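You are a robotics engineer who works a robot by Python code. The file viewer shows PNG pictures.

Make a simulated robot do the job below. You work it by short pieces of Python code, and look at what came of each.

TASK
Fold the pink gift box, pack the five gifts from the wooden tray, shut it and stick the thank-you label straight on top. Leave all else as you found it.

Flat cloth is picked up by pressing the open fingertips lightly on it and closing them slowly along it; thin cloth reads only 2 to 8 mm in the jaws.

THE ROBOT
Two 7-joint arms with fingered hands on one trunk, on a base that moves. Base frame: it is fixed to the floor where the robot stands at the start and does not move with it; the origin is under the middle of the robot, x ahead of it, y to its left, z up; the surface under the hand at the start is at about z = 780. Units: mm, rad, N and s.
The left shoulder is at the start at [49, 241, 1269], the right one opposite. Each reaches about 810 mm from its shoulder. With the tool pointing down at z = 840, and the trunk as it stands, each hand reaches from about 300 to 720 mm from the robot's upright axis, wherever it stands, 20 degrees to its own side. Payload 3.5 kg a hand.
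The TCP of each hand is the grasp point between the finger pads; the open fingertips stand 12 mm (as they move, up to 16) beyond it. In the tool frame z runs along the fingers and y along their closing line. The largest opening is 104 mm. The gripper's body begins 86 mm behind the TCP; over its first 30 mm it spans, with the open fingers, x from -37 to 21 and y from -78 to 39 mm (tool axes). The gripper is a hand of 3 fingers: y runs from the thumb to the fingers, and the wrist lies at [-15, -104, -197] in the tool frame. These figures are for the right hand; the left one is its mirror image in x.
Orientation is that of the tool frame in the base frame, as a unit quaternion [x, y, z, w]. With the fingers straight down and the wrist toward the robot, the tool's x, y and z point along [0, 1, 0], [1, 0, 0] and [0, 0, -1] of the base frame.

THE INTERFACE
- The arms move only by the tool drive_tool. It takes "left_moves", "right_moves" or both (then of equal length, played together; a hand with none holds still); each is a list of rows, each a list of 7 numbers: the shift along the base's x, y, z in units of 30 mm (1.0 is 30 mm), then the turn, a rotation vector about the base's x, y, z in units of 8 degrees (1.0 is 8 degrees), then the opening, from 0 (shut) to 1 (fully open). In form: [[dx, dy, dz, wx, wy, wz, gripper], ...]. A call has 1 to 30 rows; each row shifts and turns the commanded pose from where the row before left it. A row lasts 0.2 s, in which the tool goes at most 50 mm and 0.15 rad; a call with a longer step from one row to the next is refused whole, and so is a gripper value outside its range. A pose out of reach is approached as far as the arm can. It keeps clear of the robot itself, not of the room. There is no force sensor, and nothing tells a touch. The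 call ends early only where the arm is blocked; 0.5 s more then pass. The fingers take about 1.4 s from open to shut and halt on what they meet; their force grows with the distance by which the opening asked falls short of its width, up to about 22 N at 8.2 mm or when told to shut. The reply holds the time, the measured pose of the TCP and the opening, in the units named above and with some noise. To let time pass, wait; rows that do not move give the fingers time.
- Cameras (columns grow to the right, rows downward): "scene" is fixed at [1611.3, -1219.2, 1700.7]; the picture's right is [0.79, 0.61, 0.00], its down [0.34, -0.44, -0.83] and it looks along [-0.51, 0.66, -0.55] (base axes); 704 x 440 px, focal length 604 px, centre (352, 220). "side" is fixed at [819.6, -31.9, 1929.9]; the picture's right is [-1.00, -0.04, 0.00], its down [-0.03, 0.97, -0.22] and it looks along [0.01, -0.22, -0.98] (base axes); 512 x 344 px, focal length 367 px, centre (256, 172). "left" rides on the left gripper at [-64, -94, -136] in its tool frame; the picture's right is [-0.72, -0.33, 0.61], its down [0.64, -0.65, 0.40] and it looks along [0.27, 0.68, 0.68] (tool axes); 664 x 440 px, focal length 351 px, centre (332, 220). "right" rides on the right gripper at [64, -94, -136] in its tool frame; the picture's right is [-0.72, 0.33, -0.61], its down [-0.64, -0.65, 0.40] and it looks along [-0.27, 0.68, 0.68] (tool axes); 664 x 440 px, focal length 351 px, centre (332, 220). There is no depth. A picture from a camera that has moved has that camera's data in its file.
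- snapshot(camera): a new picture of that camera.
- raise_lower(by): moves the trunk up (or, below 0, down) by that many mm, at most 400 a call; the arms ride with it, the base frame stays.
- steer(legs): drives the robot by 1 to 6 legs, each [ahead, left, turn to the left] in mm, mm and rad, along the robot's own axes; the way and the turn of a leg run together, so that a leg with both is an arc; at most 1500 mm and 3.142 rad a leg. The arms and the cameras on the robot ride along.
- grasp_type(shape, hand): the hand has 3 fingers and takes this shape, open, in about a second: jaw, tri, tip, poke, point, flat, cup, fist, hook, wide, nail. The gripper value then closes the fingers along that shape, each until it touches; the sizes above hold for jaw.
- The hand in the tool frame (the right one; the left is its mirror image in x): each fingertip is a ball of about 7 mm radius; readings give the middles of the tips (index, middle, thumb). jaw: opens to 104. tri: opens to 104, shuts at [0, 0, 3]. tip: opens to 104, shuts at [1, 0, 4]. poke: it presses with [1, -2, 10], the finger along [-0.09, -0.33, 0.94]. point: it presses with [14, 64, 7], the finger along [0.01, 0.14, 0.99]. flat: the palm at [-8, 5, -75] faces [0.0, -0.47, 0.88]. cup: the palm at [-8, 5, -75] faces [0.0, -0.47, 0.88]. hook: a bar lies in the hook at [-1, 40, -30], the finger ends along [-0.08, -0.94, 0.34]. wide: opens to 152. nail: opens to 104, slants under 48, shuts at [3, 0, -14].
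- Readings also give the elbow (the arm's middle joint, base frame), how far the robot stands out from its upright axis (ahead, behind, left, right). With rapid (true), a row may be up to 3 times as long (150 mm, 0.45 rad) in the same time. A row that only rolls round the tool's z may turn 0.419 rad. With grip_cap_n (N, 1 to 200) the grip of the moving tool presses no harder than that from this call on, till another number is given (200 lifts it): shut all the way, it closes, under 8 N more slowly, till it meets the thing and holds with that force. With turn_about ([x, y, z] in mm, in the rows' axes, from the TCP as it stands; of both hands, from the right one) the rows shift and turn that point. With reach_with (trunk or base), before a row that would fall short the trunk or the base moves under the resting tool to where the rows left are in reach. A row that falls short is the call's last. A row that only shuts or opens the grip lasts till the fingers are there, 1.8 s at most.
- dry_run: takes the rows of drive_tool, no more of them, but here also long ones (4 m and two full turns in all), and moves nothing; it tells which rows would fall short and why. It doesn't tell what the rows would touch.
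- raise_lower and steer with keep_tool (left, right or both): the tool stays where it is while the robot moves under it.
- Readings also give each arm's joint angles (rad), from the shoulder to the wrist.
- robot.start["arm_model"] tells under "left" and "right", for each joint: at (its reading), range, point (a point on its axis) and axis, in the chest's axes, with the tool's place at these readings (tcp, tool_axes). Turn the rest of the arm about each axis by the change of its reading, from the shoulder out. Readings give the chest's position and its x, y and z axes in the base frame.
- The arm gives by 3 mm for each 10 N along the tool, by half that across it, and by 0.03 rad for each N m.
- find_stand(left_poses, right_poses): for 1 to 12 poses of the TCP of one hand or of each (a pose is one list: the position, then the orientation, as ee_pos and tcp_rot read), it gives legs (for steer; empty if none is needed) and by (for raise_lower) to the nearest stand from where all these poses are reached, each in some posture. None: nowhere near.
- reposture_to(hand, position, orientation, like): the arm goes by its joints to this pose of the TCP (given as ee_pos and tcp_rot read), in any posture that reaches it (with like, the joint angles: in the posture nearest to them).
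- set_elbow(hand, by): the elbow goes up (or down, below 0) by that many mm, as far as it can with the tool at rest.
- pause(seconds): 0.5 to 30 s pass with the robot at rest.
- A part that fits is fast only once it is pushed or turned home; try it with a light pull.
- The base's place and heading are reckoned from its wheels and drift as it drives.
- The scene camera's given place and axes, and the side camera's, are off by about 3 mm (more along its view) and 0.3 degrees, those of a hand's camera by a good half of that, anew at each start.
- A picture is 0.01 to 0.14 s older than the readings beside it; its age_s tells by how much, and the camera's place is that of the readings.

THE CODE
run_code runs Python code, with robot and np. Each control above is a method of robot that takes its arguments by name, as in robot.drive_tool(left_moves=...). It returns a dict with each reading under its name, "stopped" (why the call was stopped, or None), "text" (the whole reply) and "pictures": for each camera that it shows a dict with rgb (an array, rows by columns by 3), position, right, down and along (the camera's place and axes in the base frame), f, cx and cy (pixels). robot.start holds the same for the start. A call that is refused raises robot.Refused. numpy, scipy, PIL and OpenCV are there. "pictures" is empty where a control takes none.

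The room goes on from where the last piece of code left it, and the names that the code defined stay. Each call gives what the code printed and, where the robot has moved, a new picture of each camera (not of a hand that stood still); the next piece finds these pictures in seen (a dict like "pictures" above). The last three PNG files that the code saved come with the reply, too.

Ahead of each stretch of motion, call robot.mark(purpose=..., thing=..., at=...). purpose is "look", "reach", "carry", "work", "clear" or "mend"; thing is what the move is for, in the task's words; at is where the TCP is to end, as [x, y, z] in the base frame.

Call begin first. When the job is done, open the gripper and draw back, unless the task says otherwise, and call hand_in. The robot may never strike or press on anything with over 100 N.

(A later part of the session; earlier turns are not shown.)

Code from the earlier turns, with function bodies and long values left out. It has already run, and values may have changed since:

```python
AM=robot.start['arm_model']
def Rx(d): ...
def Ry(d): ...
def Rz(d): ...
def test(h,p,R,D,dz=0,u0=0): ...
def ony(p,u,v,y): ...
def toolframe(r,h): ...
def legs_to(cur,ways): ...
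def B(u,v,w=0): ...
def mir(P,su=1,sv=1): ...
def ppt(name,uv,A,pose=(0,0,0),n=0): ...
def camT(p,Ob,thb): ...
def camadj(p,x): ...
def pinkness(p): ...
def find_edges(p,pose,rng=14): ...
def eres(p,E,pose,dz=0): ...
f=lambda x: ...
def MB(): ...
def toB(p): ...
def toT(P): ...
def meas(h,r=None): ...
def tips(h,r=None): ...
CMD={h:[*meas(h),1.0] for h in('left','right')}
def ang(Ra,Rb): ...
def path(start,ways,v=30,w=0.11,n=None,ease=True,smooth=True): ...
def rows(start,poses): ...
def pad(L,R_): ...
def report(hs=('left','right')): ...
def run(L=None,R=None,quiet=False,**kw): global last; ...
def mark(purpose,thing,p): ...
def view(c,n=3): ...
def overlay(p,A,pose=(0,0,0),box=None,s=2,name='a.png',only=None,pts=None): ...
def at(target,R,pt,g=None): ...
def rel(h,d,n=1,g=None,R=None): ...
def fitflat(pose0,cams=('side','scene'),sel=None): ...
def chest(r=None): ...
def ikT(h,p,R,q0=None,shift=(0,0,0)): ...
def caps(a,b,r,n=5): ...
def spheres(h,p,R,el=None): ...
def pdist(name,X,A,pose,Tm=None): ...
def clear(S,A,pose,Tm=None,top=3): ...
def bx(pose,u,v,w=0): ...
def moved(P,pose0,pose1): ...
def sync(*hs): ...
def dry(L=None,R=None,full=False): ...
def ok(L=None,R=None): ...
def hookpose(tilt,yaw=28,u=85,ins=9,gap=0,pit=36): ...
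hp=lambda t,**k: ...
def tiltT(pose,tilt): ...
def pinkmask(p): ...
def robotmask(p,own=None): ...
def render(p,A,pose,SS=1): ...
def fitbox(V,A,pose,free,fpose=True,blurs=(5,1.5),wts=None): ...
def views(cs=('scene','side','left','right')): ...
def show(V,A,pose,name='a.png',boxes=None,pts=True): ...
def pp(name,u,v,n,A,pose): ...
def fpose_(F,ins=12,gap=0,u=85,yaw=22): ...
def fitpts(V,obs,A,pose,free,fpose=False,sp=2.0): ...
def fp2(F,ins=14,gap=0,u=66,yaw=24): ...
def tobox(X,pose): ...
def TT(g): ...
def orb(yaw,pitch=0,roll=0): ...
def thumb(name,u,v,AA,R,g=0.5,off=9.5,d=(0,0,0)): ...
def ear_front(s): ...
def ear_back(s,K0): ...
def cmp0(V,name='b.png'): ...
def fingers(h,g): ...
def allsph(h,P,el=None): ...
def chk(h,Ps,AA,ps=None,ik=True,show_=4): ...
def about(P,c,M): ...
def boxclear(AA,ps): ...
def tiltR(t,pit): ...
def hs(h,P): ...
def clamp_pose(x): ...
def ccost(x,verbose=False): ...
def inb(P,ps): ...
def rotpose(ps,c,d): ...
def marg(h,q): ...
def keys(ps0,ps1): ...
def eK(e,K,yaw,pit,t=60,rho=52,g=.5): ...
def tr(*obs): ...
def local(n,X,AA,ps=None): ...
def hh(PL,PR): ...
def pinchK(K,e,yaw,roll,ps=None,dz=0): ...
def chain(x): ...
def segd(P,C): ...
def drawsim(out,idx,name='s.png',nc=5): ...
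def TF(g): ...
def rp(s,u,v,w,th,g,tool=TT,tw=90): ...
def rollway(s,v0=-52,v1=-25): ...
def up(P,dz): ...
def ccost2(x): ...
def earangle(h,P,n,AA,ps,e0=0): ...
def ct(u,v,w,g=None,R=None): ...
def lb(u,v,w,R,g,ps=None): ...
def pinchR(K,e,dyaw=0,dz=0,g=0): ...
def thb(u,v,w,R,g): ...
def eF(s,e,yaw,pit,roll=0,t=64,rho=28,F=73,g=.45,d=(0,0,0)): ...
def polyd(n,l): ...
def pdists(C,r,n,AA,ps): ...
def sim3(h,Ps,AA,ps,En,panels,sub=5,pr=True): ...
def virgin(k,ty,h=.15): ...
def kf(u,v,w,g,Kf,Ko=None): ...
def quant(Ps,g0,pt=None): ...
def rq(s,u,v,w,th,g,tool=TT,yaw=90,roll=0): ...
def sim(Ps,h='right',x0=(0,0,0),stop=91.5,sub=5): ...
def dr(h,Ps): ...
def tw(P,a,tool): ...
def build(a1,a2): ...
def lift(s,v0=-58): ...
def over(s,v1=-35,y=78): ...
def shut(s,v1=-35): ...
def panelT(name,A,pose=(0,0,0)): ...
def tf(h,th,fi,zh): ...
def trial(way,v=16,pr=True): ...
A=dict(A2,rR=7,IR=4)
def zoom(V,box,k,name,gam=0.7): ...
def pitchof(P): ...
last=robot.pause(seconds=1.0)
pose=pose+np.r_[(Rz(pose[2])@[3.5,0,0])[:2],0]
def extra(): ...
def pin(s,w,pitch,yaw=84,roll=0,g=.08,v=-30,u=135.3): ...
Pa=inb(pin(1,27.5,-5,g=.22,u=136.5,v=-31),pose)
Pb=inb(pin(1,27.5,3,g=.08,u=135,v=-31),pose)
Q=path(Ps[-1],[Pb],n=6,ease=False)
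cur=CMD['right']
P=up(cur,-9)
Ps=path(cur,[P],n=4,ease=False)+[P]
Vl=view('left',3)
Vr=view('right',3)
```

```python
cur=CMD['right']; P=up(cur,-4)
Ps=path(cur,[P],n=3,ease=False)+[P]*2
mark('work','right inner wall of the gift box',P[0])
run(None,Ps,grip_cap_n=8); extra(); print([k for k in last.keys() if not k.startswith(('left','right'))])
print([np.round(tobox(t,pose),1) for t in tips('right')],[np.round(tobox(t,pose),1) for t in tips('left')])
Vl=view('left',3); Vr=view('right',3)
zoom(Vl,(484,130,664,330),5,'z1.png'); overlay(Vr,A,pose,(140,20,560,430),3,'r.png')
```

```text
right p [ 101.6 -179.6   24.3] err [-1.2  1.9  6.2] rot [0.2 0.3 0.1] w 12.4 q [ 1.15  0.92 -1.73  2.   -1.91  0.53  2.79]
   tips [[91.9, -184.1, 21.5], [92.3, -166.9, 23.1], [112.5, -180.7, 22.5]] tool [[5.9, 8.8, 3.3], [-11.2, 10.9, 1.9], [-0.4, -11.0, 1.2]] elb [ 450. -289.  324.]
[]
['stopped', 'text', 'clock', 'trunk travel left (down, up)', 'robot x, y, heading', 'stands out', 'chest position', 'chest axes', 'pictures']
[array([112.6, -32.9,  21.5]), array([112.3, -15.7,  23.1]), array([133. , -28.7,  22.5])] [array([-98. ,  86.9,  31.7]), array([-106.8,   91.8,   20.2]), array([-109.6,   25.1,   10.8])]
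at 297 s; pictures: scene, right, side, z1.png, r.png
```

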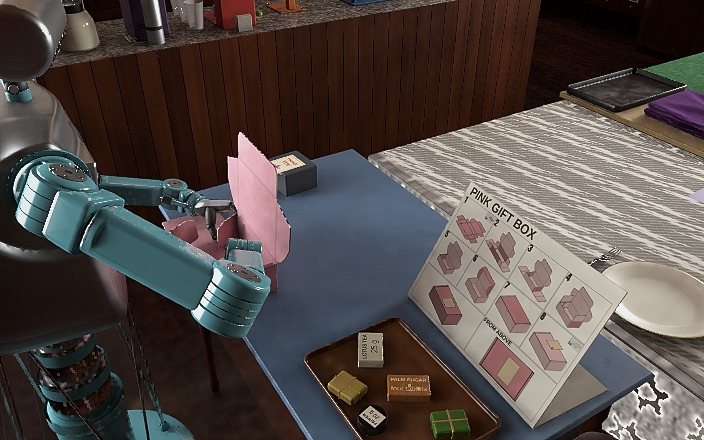

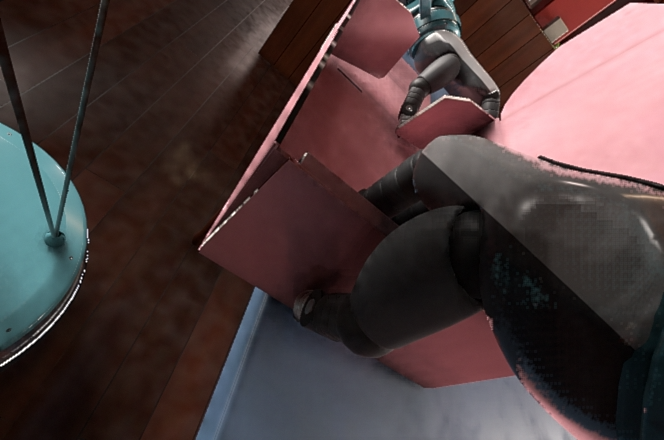

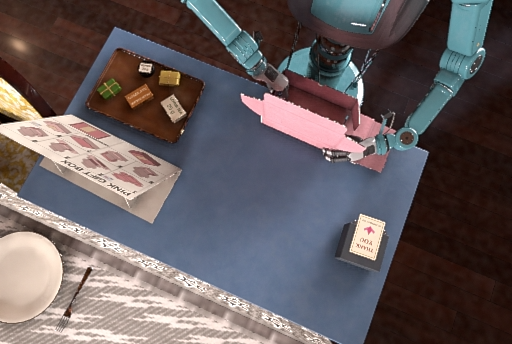

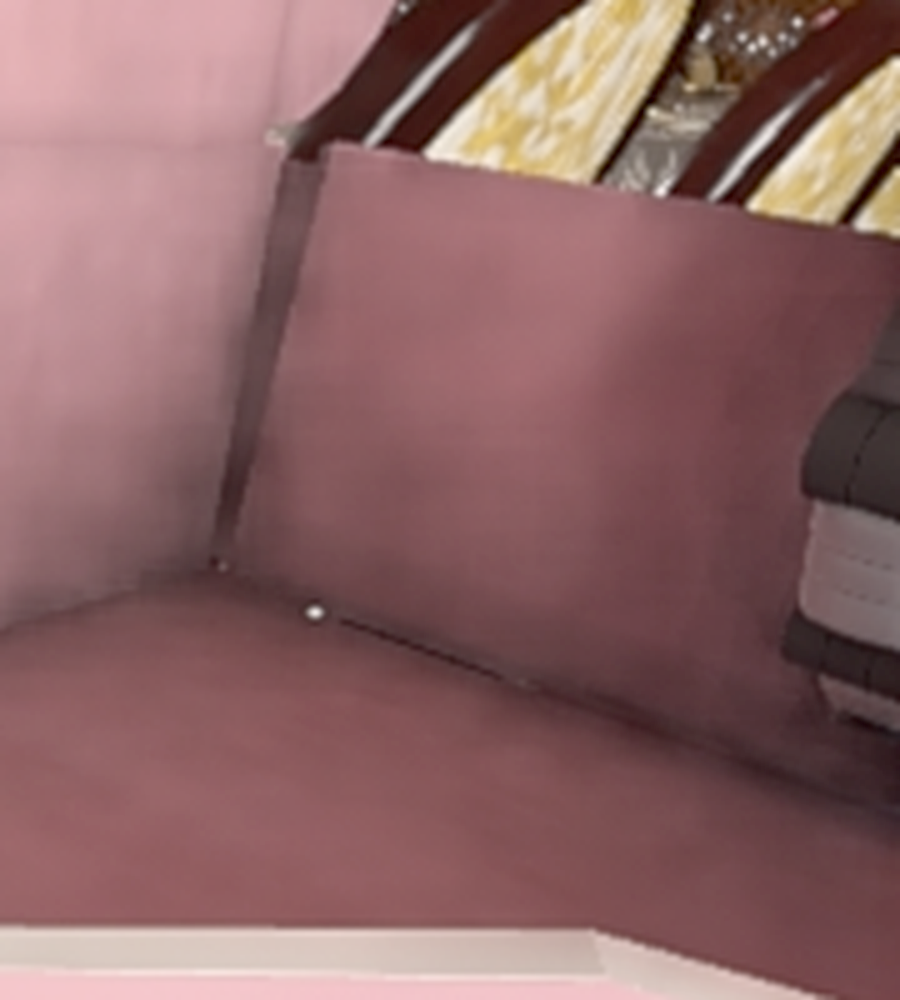

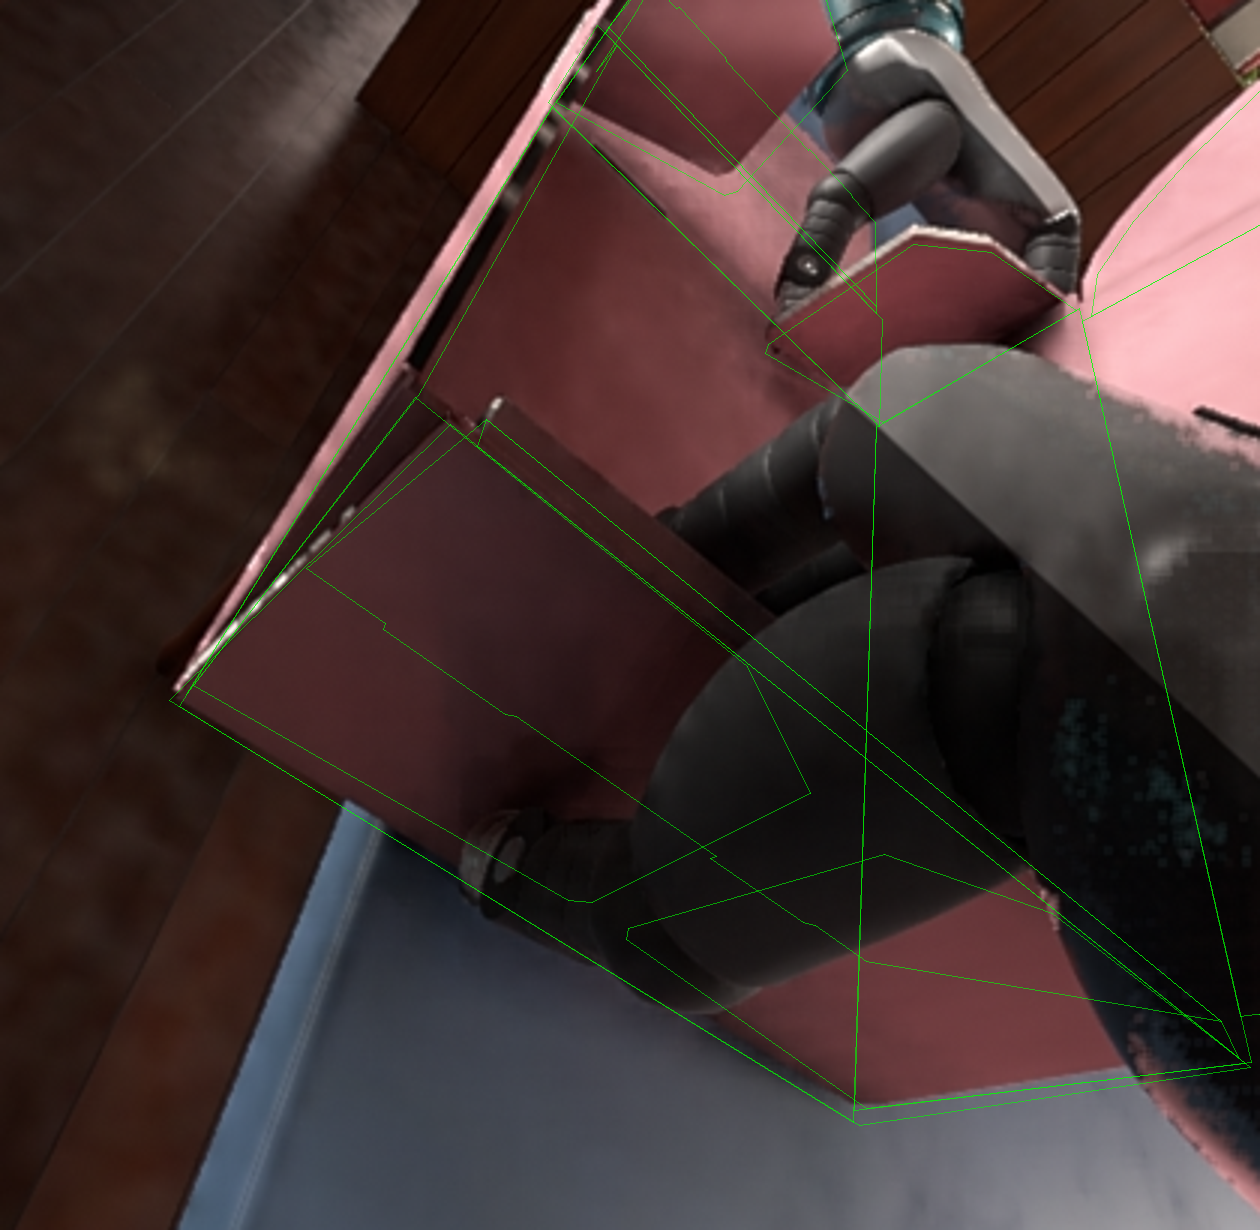

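```python
Vl0=Vl
cur=CMD['right']; P=up(cur,-6)
Ps=path(cur,[P],n=3,ease=False)+[P]
mark('work','right inner wall of the gift box',P[0])
run(None,Ps); extra()
print([np.round(tobox(t,pose),1) for t in tips('right')])
Vl=view('left',4); Vr=view('right',3)
zoom(Vl,(484,130,664,330),5,'z1.png'); overlay(Vr,A,pose,(140,20,560,430),3,'r.png')
```

```text
right p [ 102.4 -180.3   16.1] err [-0.3  1.1  4. ] rot [0.2 0.2 0.1] w 11.8 q [ 1.13  0.91 -1.73  1.99 -1.92  0.52  2.78]
   tips [[92.8, -183.7, 13.4], [93.2, -167.6, 14.8], [113.6, -180.4, 13.8]] tool [[4.7, 8.9, 3.2], [-11.2, 10.9, 1.9], [-1.5, -11.2, 1.7]] elb [ 448. -287.  324.]
[]
[array([113.5, -32.4,  13.4]), array([113.2, -16.4,  14.8]), array([134.2, -28.3,  13.8])]
at 298 s; pictures: scene, right, side, z1.png, r.png
```

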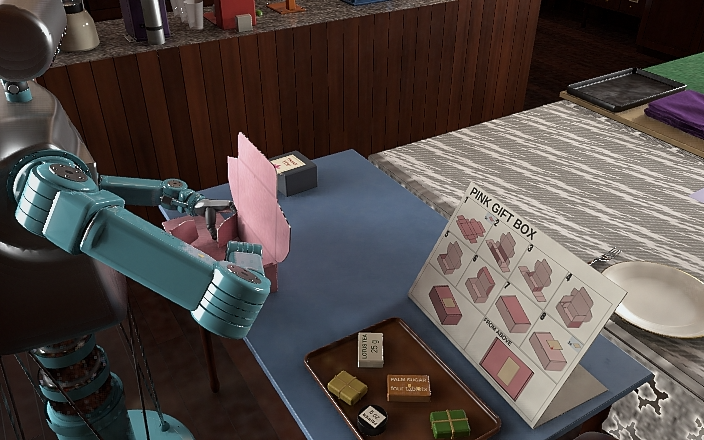

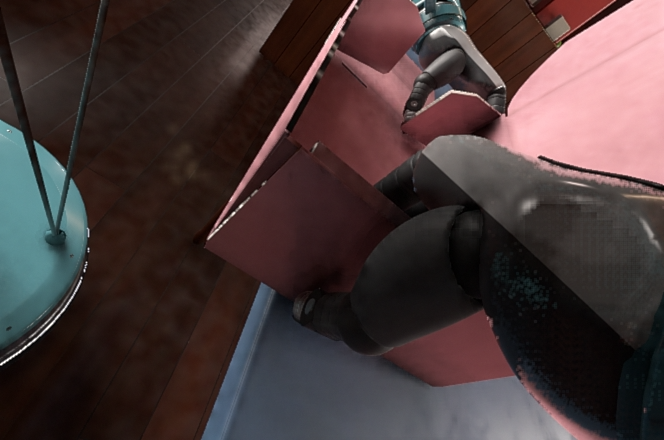

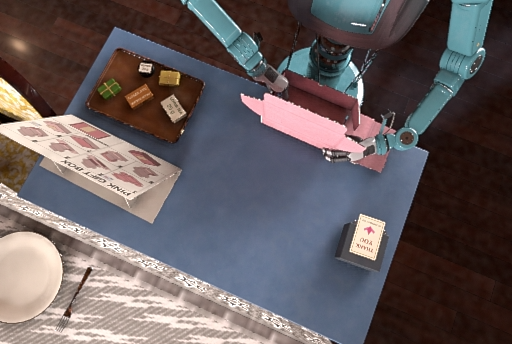

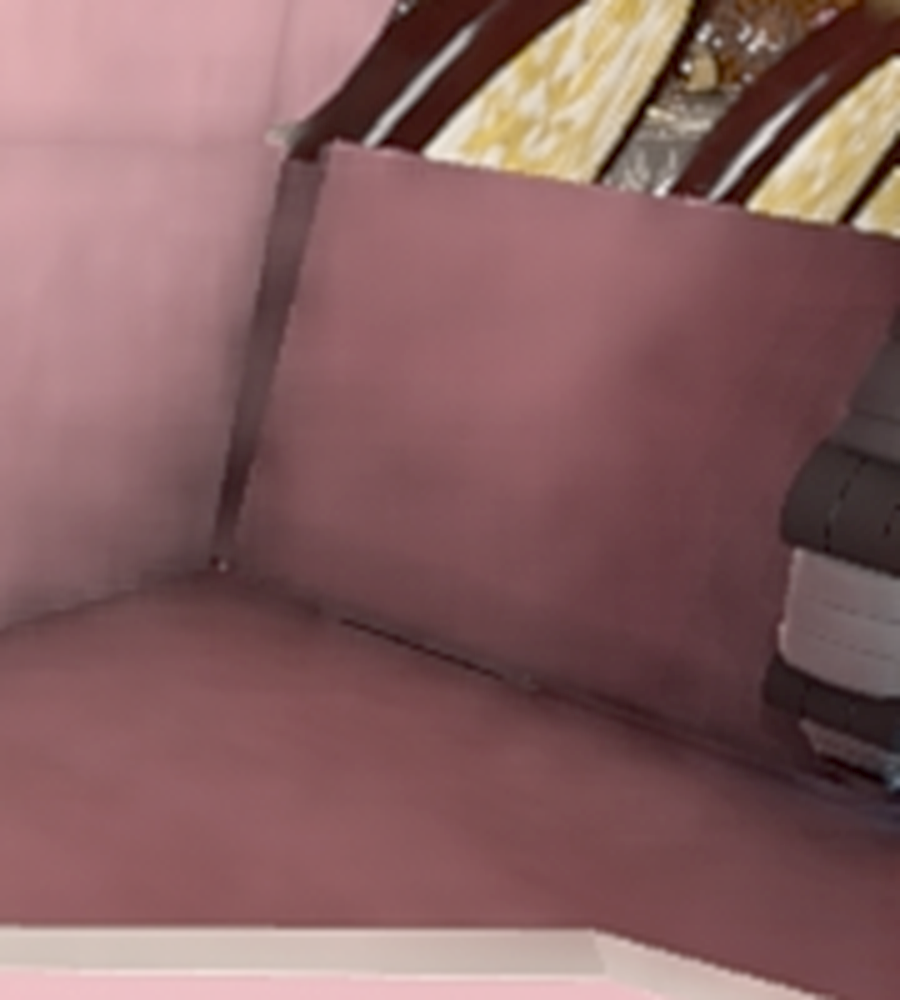

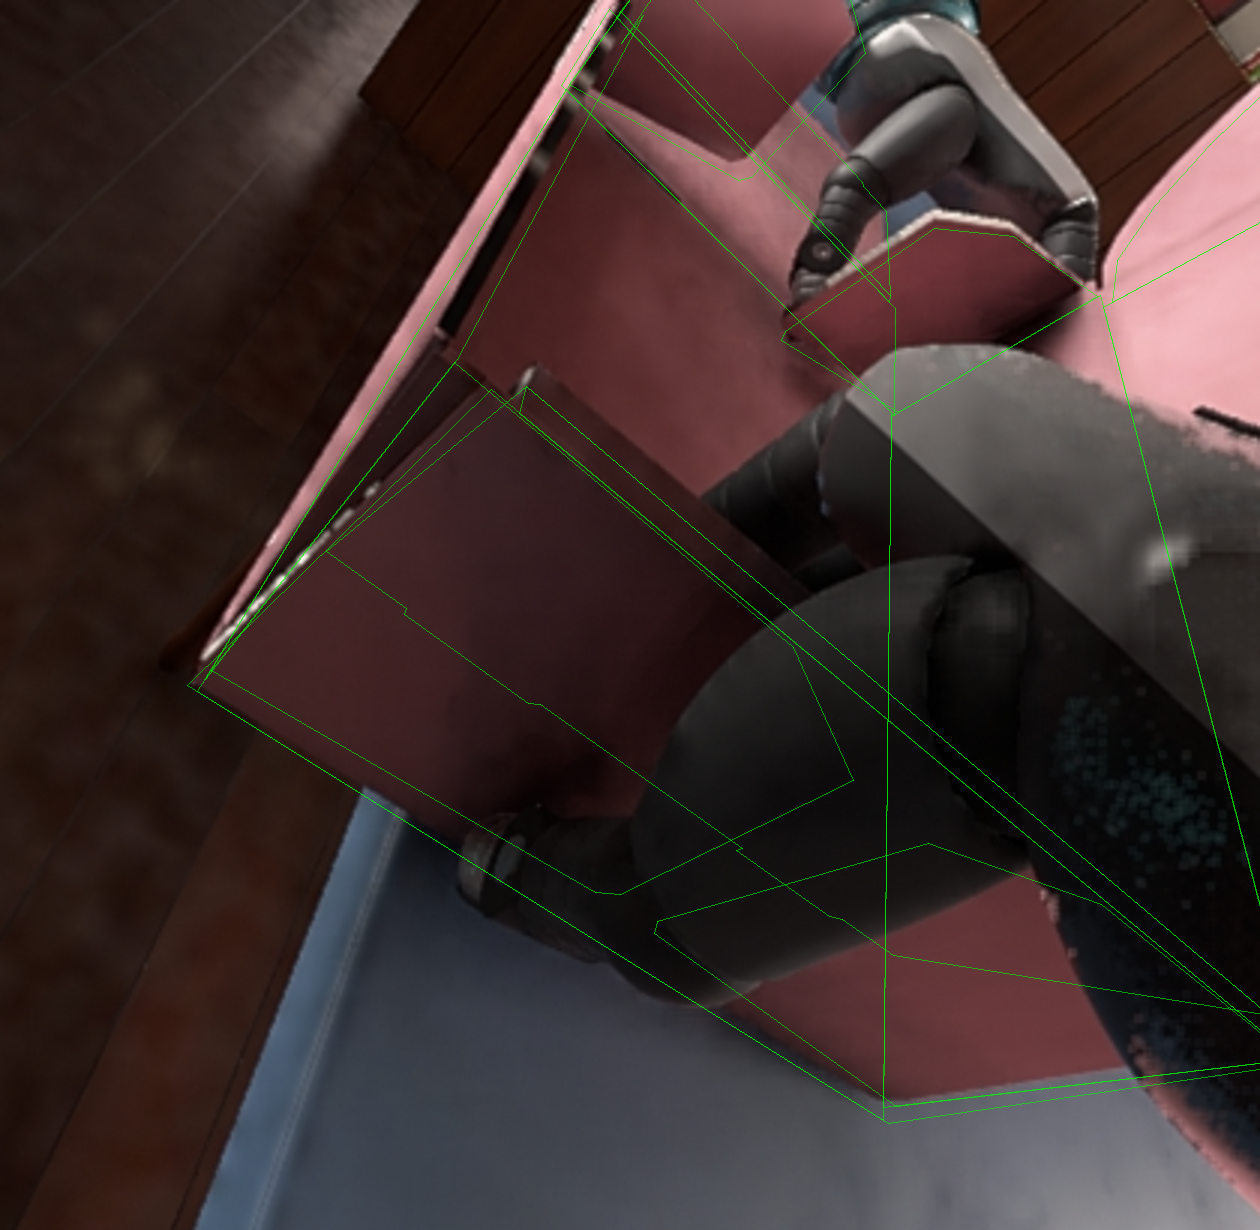

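```python
A.update(rR=85,IR=95,SR=90,K=84,F=84)
V=views(); A3,ps3=fitbox(V,A,pose+[-2,0,0],['K','F','lid','eFL','eKL'])
show(V,A3,ps3,boxes={'scene':(100,60,420,380)})
```

```text
pose [ -24.  -148.    -1.8] {'K': 85.2, 'lid': -0.8, 'F': 85.4, 'tuck': 0.7, 'eFL': 61.7, 'eFR': 90.0, 'eKR': 90.0, 'eKL': 159.4, 'dL': 3.5, 'dR': 0.0, 'SR': 90.0, 'tl': 0.0, 'rR': 85.0, 'IR': 95.0}
at 298 s; pictures: a.png, l.png, r.png
```

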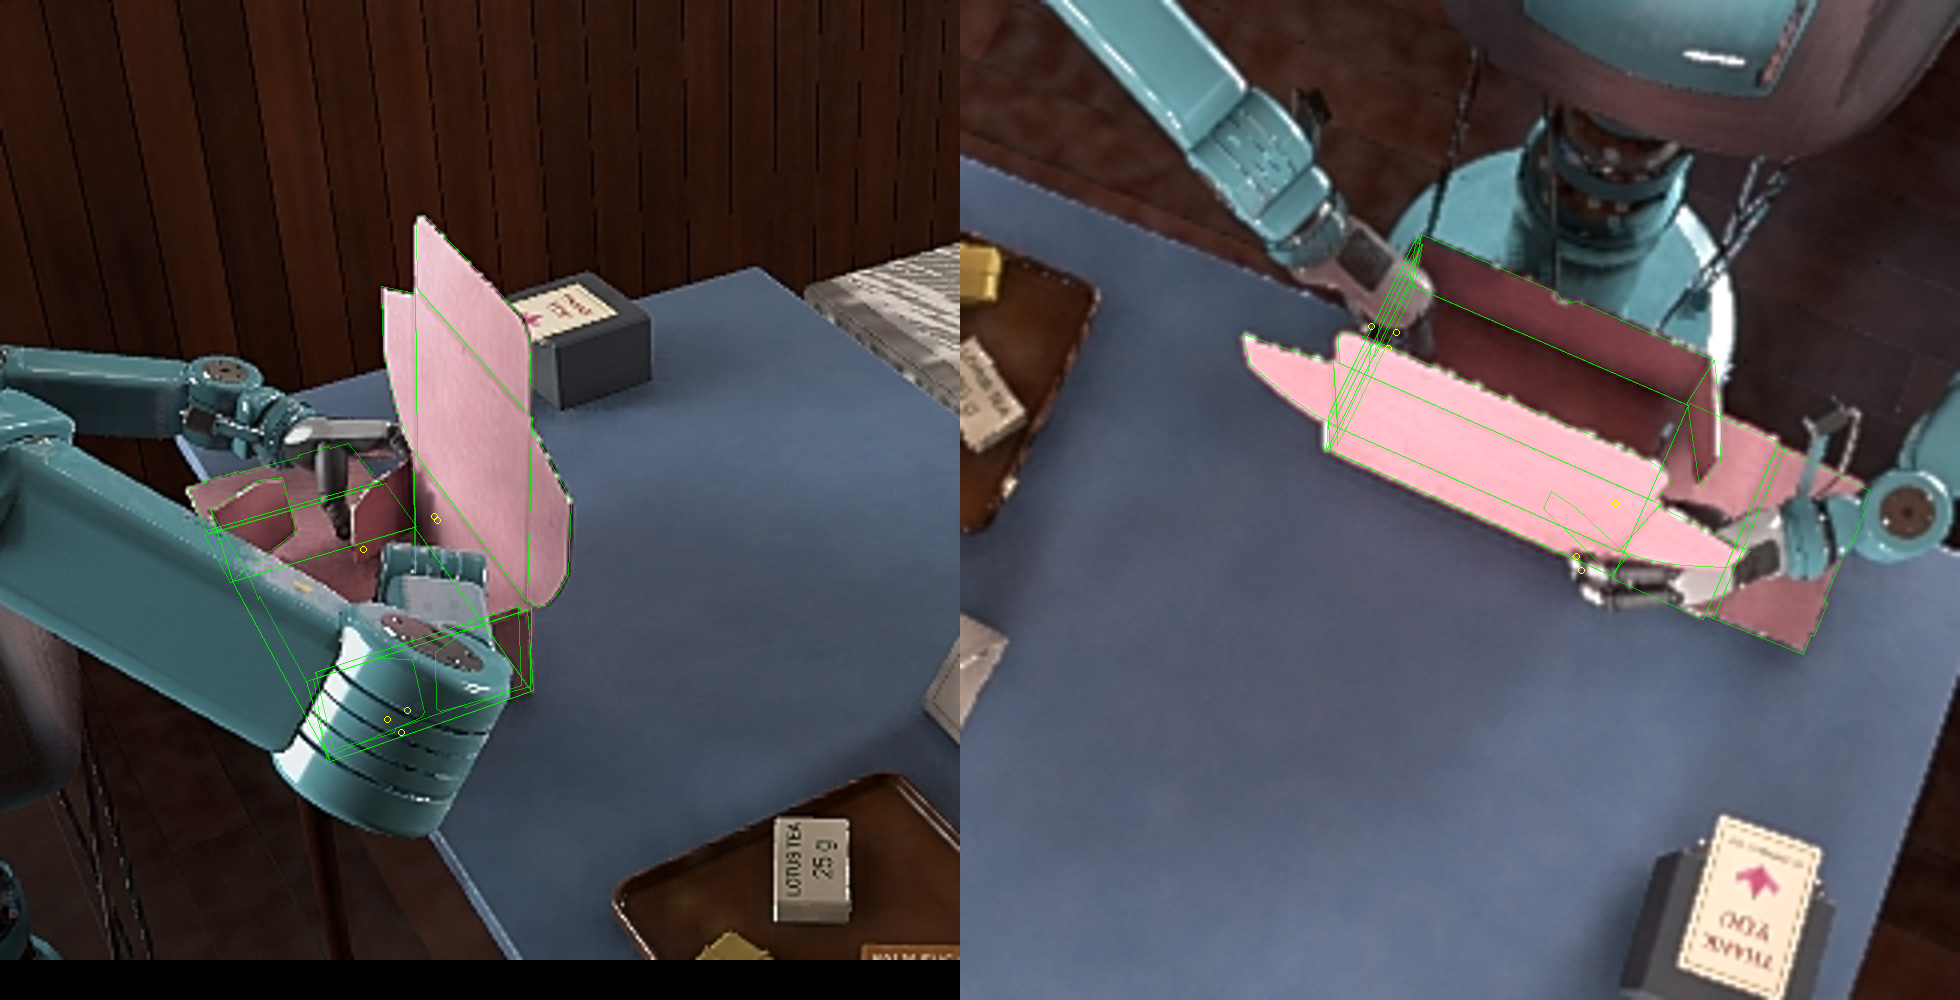

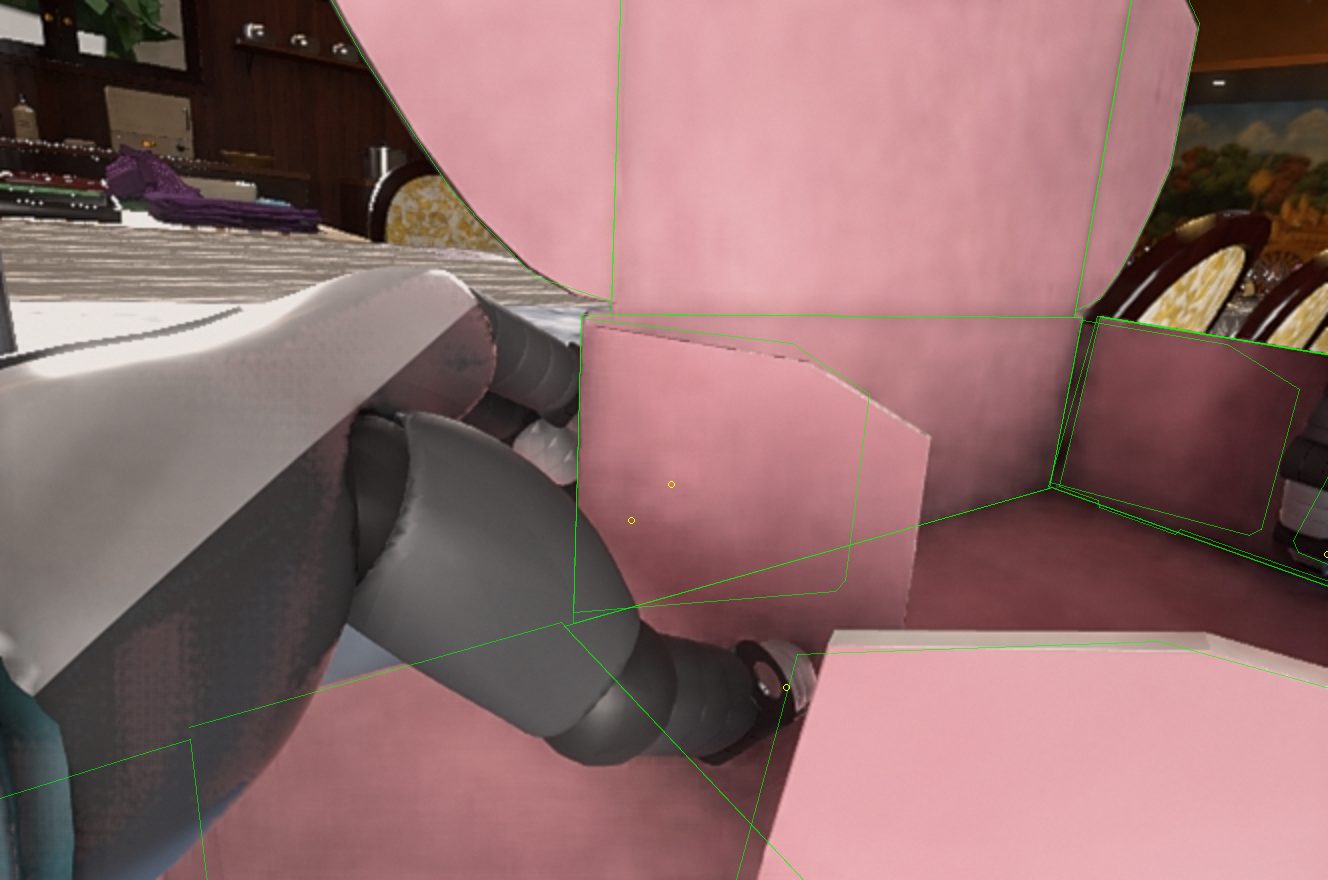

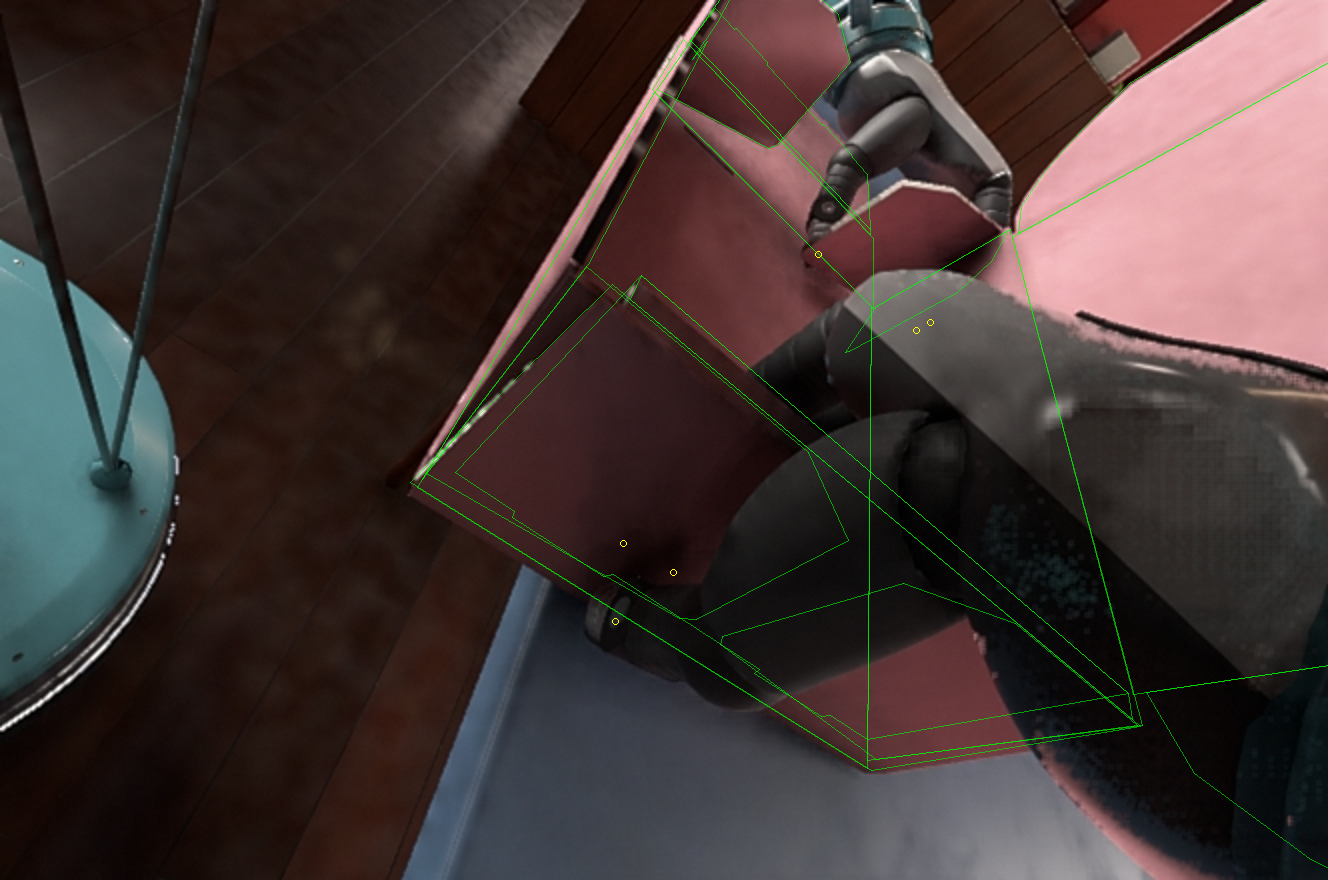

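```python
pose=np.array([-22.5,-147.5,-1.8]); A.update(K=85,F=85,lid=-.8,eKL=115)
obs=[('left','eKL',(-179,154.5),(406,181)),('left','eKL',(-203,141.5),(465,218.5)),('left','eFL',(-203,-141.5),(416,316)),('left','eFL',(-179,-154.5),(604,317)),('right','eKL',(-203,141.5),(452,92)),('right','eFL',(-203,-88),(386,74))]
A,_=fitpts(V,obs,A,pose,['eKL','eFL'])
def tob(P,ps=None):
    ps=pose if ps is None else ps; return (tobox(P[0],ps),Rz(-ps[2])@P[1],P[2])
cl=tob(CMD['left']); print(np.round(cl[0],1),np.round(cl[1],2),cl[2]); print([np.round(tobox(t,pose),1) for t in tips('left')])
TFl=lambda g:[2.5,52*g+7,4.]
Rc2=cl[1]
for th,g in[((-104,30,16),.5),((-98,38,17),.4),((-94,43,18),.32),((-92,46,18),.28)]:
    P=at(th,Rc2,TT(g),g); Q=inb(P,pose); print(th,np.round(P[0]+P[1]@TFl(g)),earangle('left',Q,'eKL',A,pose,100)); chk('left',[Q],dict(A,eKL=150),show_=3)
```

```text
pose [ -22.5 -147.5   -1.8] {'K': 85.0, 'lid': -0.8, 'F': 85.0, 'tuck': 0.7, 'eFL': 61.9, 'eFR': 90.0, 'eKR': 90.0, 'eKL': 118.5, 'dL': 3.5, 'dR': 0.0, 'SR': 90.0, 'tl': 0.0, 'rR': 85.0, 'IR': 95.0} res [-0.2 -0.2 -0.6  0.7 -2.   1.1 -2.9 -0.2 -0.1  0.3  2.9 -0.4  0.  -0. ]
[-105.8   61.1   15.2] [[-0.49  0.21  0.85]
 [ 0.43  0.9   0.03]
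 [-0.76  0.38 -0.53]] 0.6
[array([-94. ,  88.8,  31.7]), array([-102.7,   93.8,   20.2]), array([-106.1,   27.1,   10.8])]
(-104, 30, 16) [-91.  91.  39.] 180
 chk left 1 ikerr 0 [('fing', 'K', -6, '@0'), ('fing', 'dL', 4, '@0'), ('palm', 'dL', 6, '@0'), ('thumb', 'base', 6, '@0'), ('thumb', 'SL', 23, '@0')]
(-98, 38, 17) [-87.  90.  36.] 180
 chk left 1 ikerr 0 [('fing', 'K', -7, '@0'), ('fing', 'dL', 1, '@0'), ('palm', 'dL', 2, '@0'), ('thumb', 'base', 6, '@0'), ('fing', 'eKL', 7, '@0')]
(-94, 43, 18) [-84.  87.  34.] 139.0
 chk left 1 ikerr 0 [('fing', 'K', -7, '@0'), ('palm', 'dL', 0, '@0'), ('fing', 'dL', 0, '@0'), ('fing', 'eKL', 6, '@0'), ('thumb', 'base', 8, '@0')]
(-92, 46, 18) [-83.  87.  32.] 143.0
 chk left 1 ikerr 0 [('fing', 'K', -7, '@0'), ('palm', 'dL', -1, '@0'), ('fing', 'dL', -1, '@0'), ('thumb', 'eKL', 6, '@0'), ('fing', 'eKL', 11, '@0')]
at 298 s; pictures: none, as the robot has not moved
```

```python
chk('left',[(*meas('left'),.49)],dict(A,eKL=150),show_=3)
def triall(way,v=16,pr=True,h='left',start=None,n=None):
    st=CMD[h] if start is None else start
    Ps=quant(path(st,[inb(P,pose) for P in way],v=v,w=.11,ease=False,n=n),st[2]); q=None; o=[]
    for P in Ps:
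        q,e,er,el=ikT(h,P[0],P[1],q); o.append((round(e),round(float(q[2]),1),round(float(q[4]),1),round(float(q[6]),1)))
    if pr:
        print(len(Ps),o[::3],o[-1])
        if start is None: print('   ',dr(h,Ps[:30]))
    return Ps
for th,fi,zh in[((-93,40,15),(-96,92,28),(.8,.2,-.53)),((-90,42,15),(-96,92,28),(.8,.25,-.53)),((-88,41,15),(-95,92,28),(.8,.25,-.5))]:
    P=tf('left',th,fi,zh); Q=inb(P,pose); print(th,round(P[2],2),np.round(P[1][:,2],2),earangle('left',Q,'eKL',A,pose,100)); chk('left',[Q],dict(A,eKL=150),show_=3)
    triall([P],pr=False)
Ps=triall([P])
```

```text
chk left 1 ikerr 0 [('thumb', 'base', -6, '@0'), ('fing', 'K', -4, '@0'), ('fing', 'eKL', -1, '@0'), ('thumb', 'SL', 11, '@0'), ('fing', 'dL', 15, '@0')]
(-93, 40, 15) 0.37 [ 0.82  0.18 -0.55] 180
 chk left 1 ikerr 0 [('fing', 'K', -2, '@0'), ('thumb', 'base', 5, '@0'), ('fing', 'eKL', 10, '@0'), ('fing', 'dL', 11, '@0'), ('palm', 'dL', 14, '@0')]
(-90, 42, 15) 0.36 [ 0.81  0.24 -0.54] 180
 chk left 1 ikerr 0 [('fing', 'eKL', -3, '@0'), ('fing', 'K', -1, '@0'), ('thumb', 'base', 4, '@0'), ('palm', 'eFL', 11, '@0'), ('fing', 'dL', 12, '@0')]
(-88, 41, 15) 0.37 [ 0.82  0.24 -0.52] 180
 chk left 1 ikerr 0 [('fing', 'eKL', -4, '@0'), ('fing', 'K', -1, '@0'), ('thumb', 'base', 4, '@0'), ('palm', 'eFL', 9, '@0'), ('palm', 'dL', 17, '@0')]
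4 [(0, -0.2, 1.8, -0.7), (0, -0.2, 1.5, -0.3)] (0, -0.2, 1.5, -0.3)
    every row is in reach
at 298 s; pictures: scene, side
```

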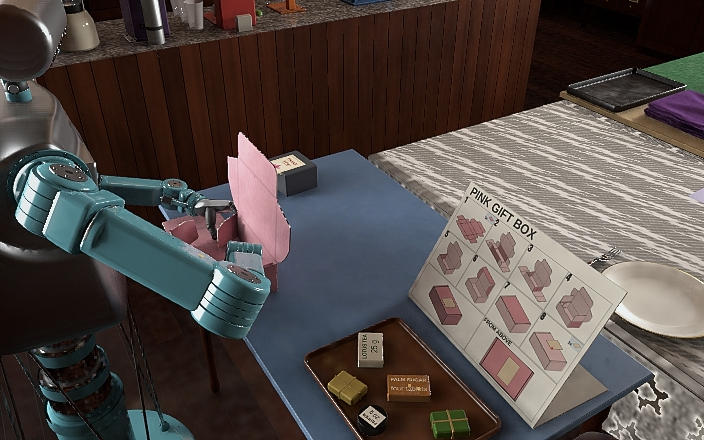

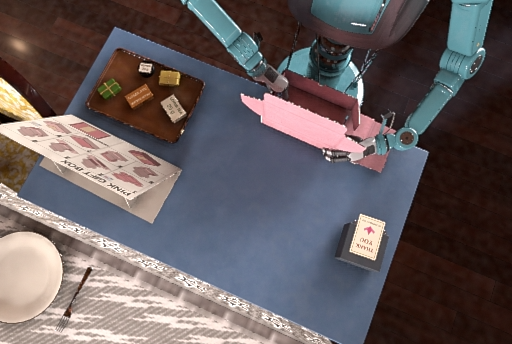

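```python
def eang(h,P,n,AA,ps,e0=0,parts=('thumb',)):
    k,C,r=hs(h,P); m=np.isin(k,parts)
    for e in np.arange(e0,175,1.):
        if pdists(C[m],r[m],n,dict(AA,**{n:e}),ps)[0].min()>-.3: return e
    return 180
P=tf('left',(-96,44,15),(-99,92,28),(.8,.17,-.53)); Q=inb(P,pose); print(round(P[2],2),eang('left',Q,'eKL',A,pose,110)); chk('left',[Q],dict(A,eKL=140),show_=3)
L0=up(CMD['left'],5); L0=(L0[0],L0[1],.52)
Ls=[L0]+path(L0,[Q],n=5,ease=False); Ls=[(p,R,g) for (p,R,_),g in zip(Ls,[.52,.52,.46,.41,.36,.31])]
Ls+=[(Q[0],Q[1],.26)]
R0_=up(CMD['right'],5)
Rs=[R0_]*len(Ls)
mark('work','rear left ear of the gift box',Q[0])
run(Ls,Rs,grip_cap_n=8)
print([np.round(tobox(t,pose),1) for t in tips('left')])
V=views(); show(V,dict(A,eKL=138),pose,boxes={'scene':(100,60,420,380)})
```

```text
0.34 139.0
 chk left 1 ikerr 0 [('fing', 'K', -2, '@0'), ('thumb', 'eKL', 1, '@0'), ('fing', 'dL', 12, '@0'), ('fing', 'eKL', 13, '@0'), ('thumb', 'base', 14, '@0')]
left p [-120.2  -77.    24.5] err [ 0.1 -0.3  1.3] rot [ 0.1 -0.  -0.1] w 28.1 q [ 0.14  0.61 -0.59  1.65  1.9  -0.21 -0.45]
   tips [[-114.4, -56.8, 32.0], [-124.7, -55.6, 19.2], [-115.2, -97.9, 19.7]] tool [[-5.2, 21.3, 4.2], [11.1, 19.4, 2.7], [-3.1, -21.6, 3.1]] elb [-408. -444.  180.]
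right p [ 104.4 -181.8   17.3] err [ 1.6 -0.4  0.2] rot [0.  0.  0.1] w 10.5 q [ 1.14  0.92 -1.72  2.   -1.92  0.53  2.79]
   tips [[94.5, -186.2, 14.0], [95.2, -169.1, 16.0], [115.4, -182.6, 14.7]] tool [[5.8, 9.0, 3.8], [-11.2, 10.9, 1.9], [-0.7, -11.1, 2.0]] elb [ 451. -288.  326.]
[array([-94.7,  87.8,  32. ]), array([-105.1,   88.7,   19.2]), array([-94.3,  46.7,  19.7])]
at 301 s; pictures: scene, left, side, a.png, l.png, r.png
```

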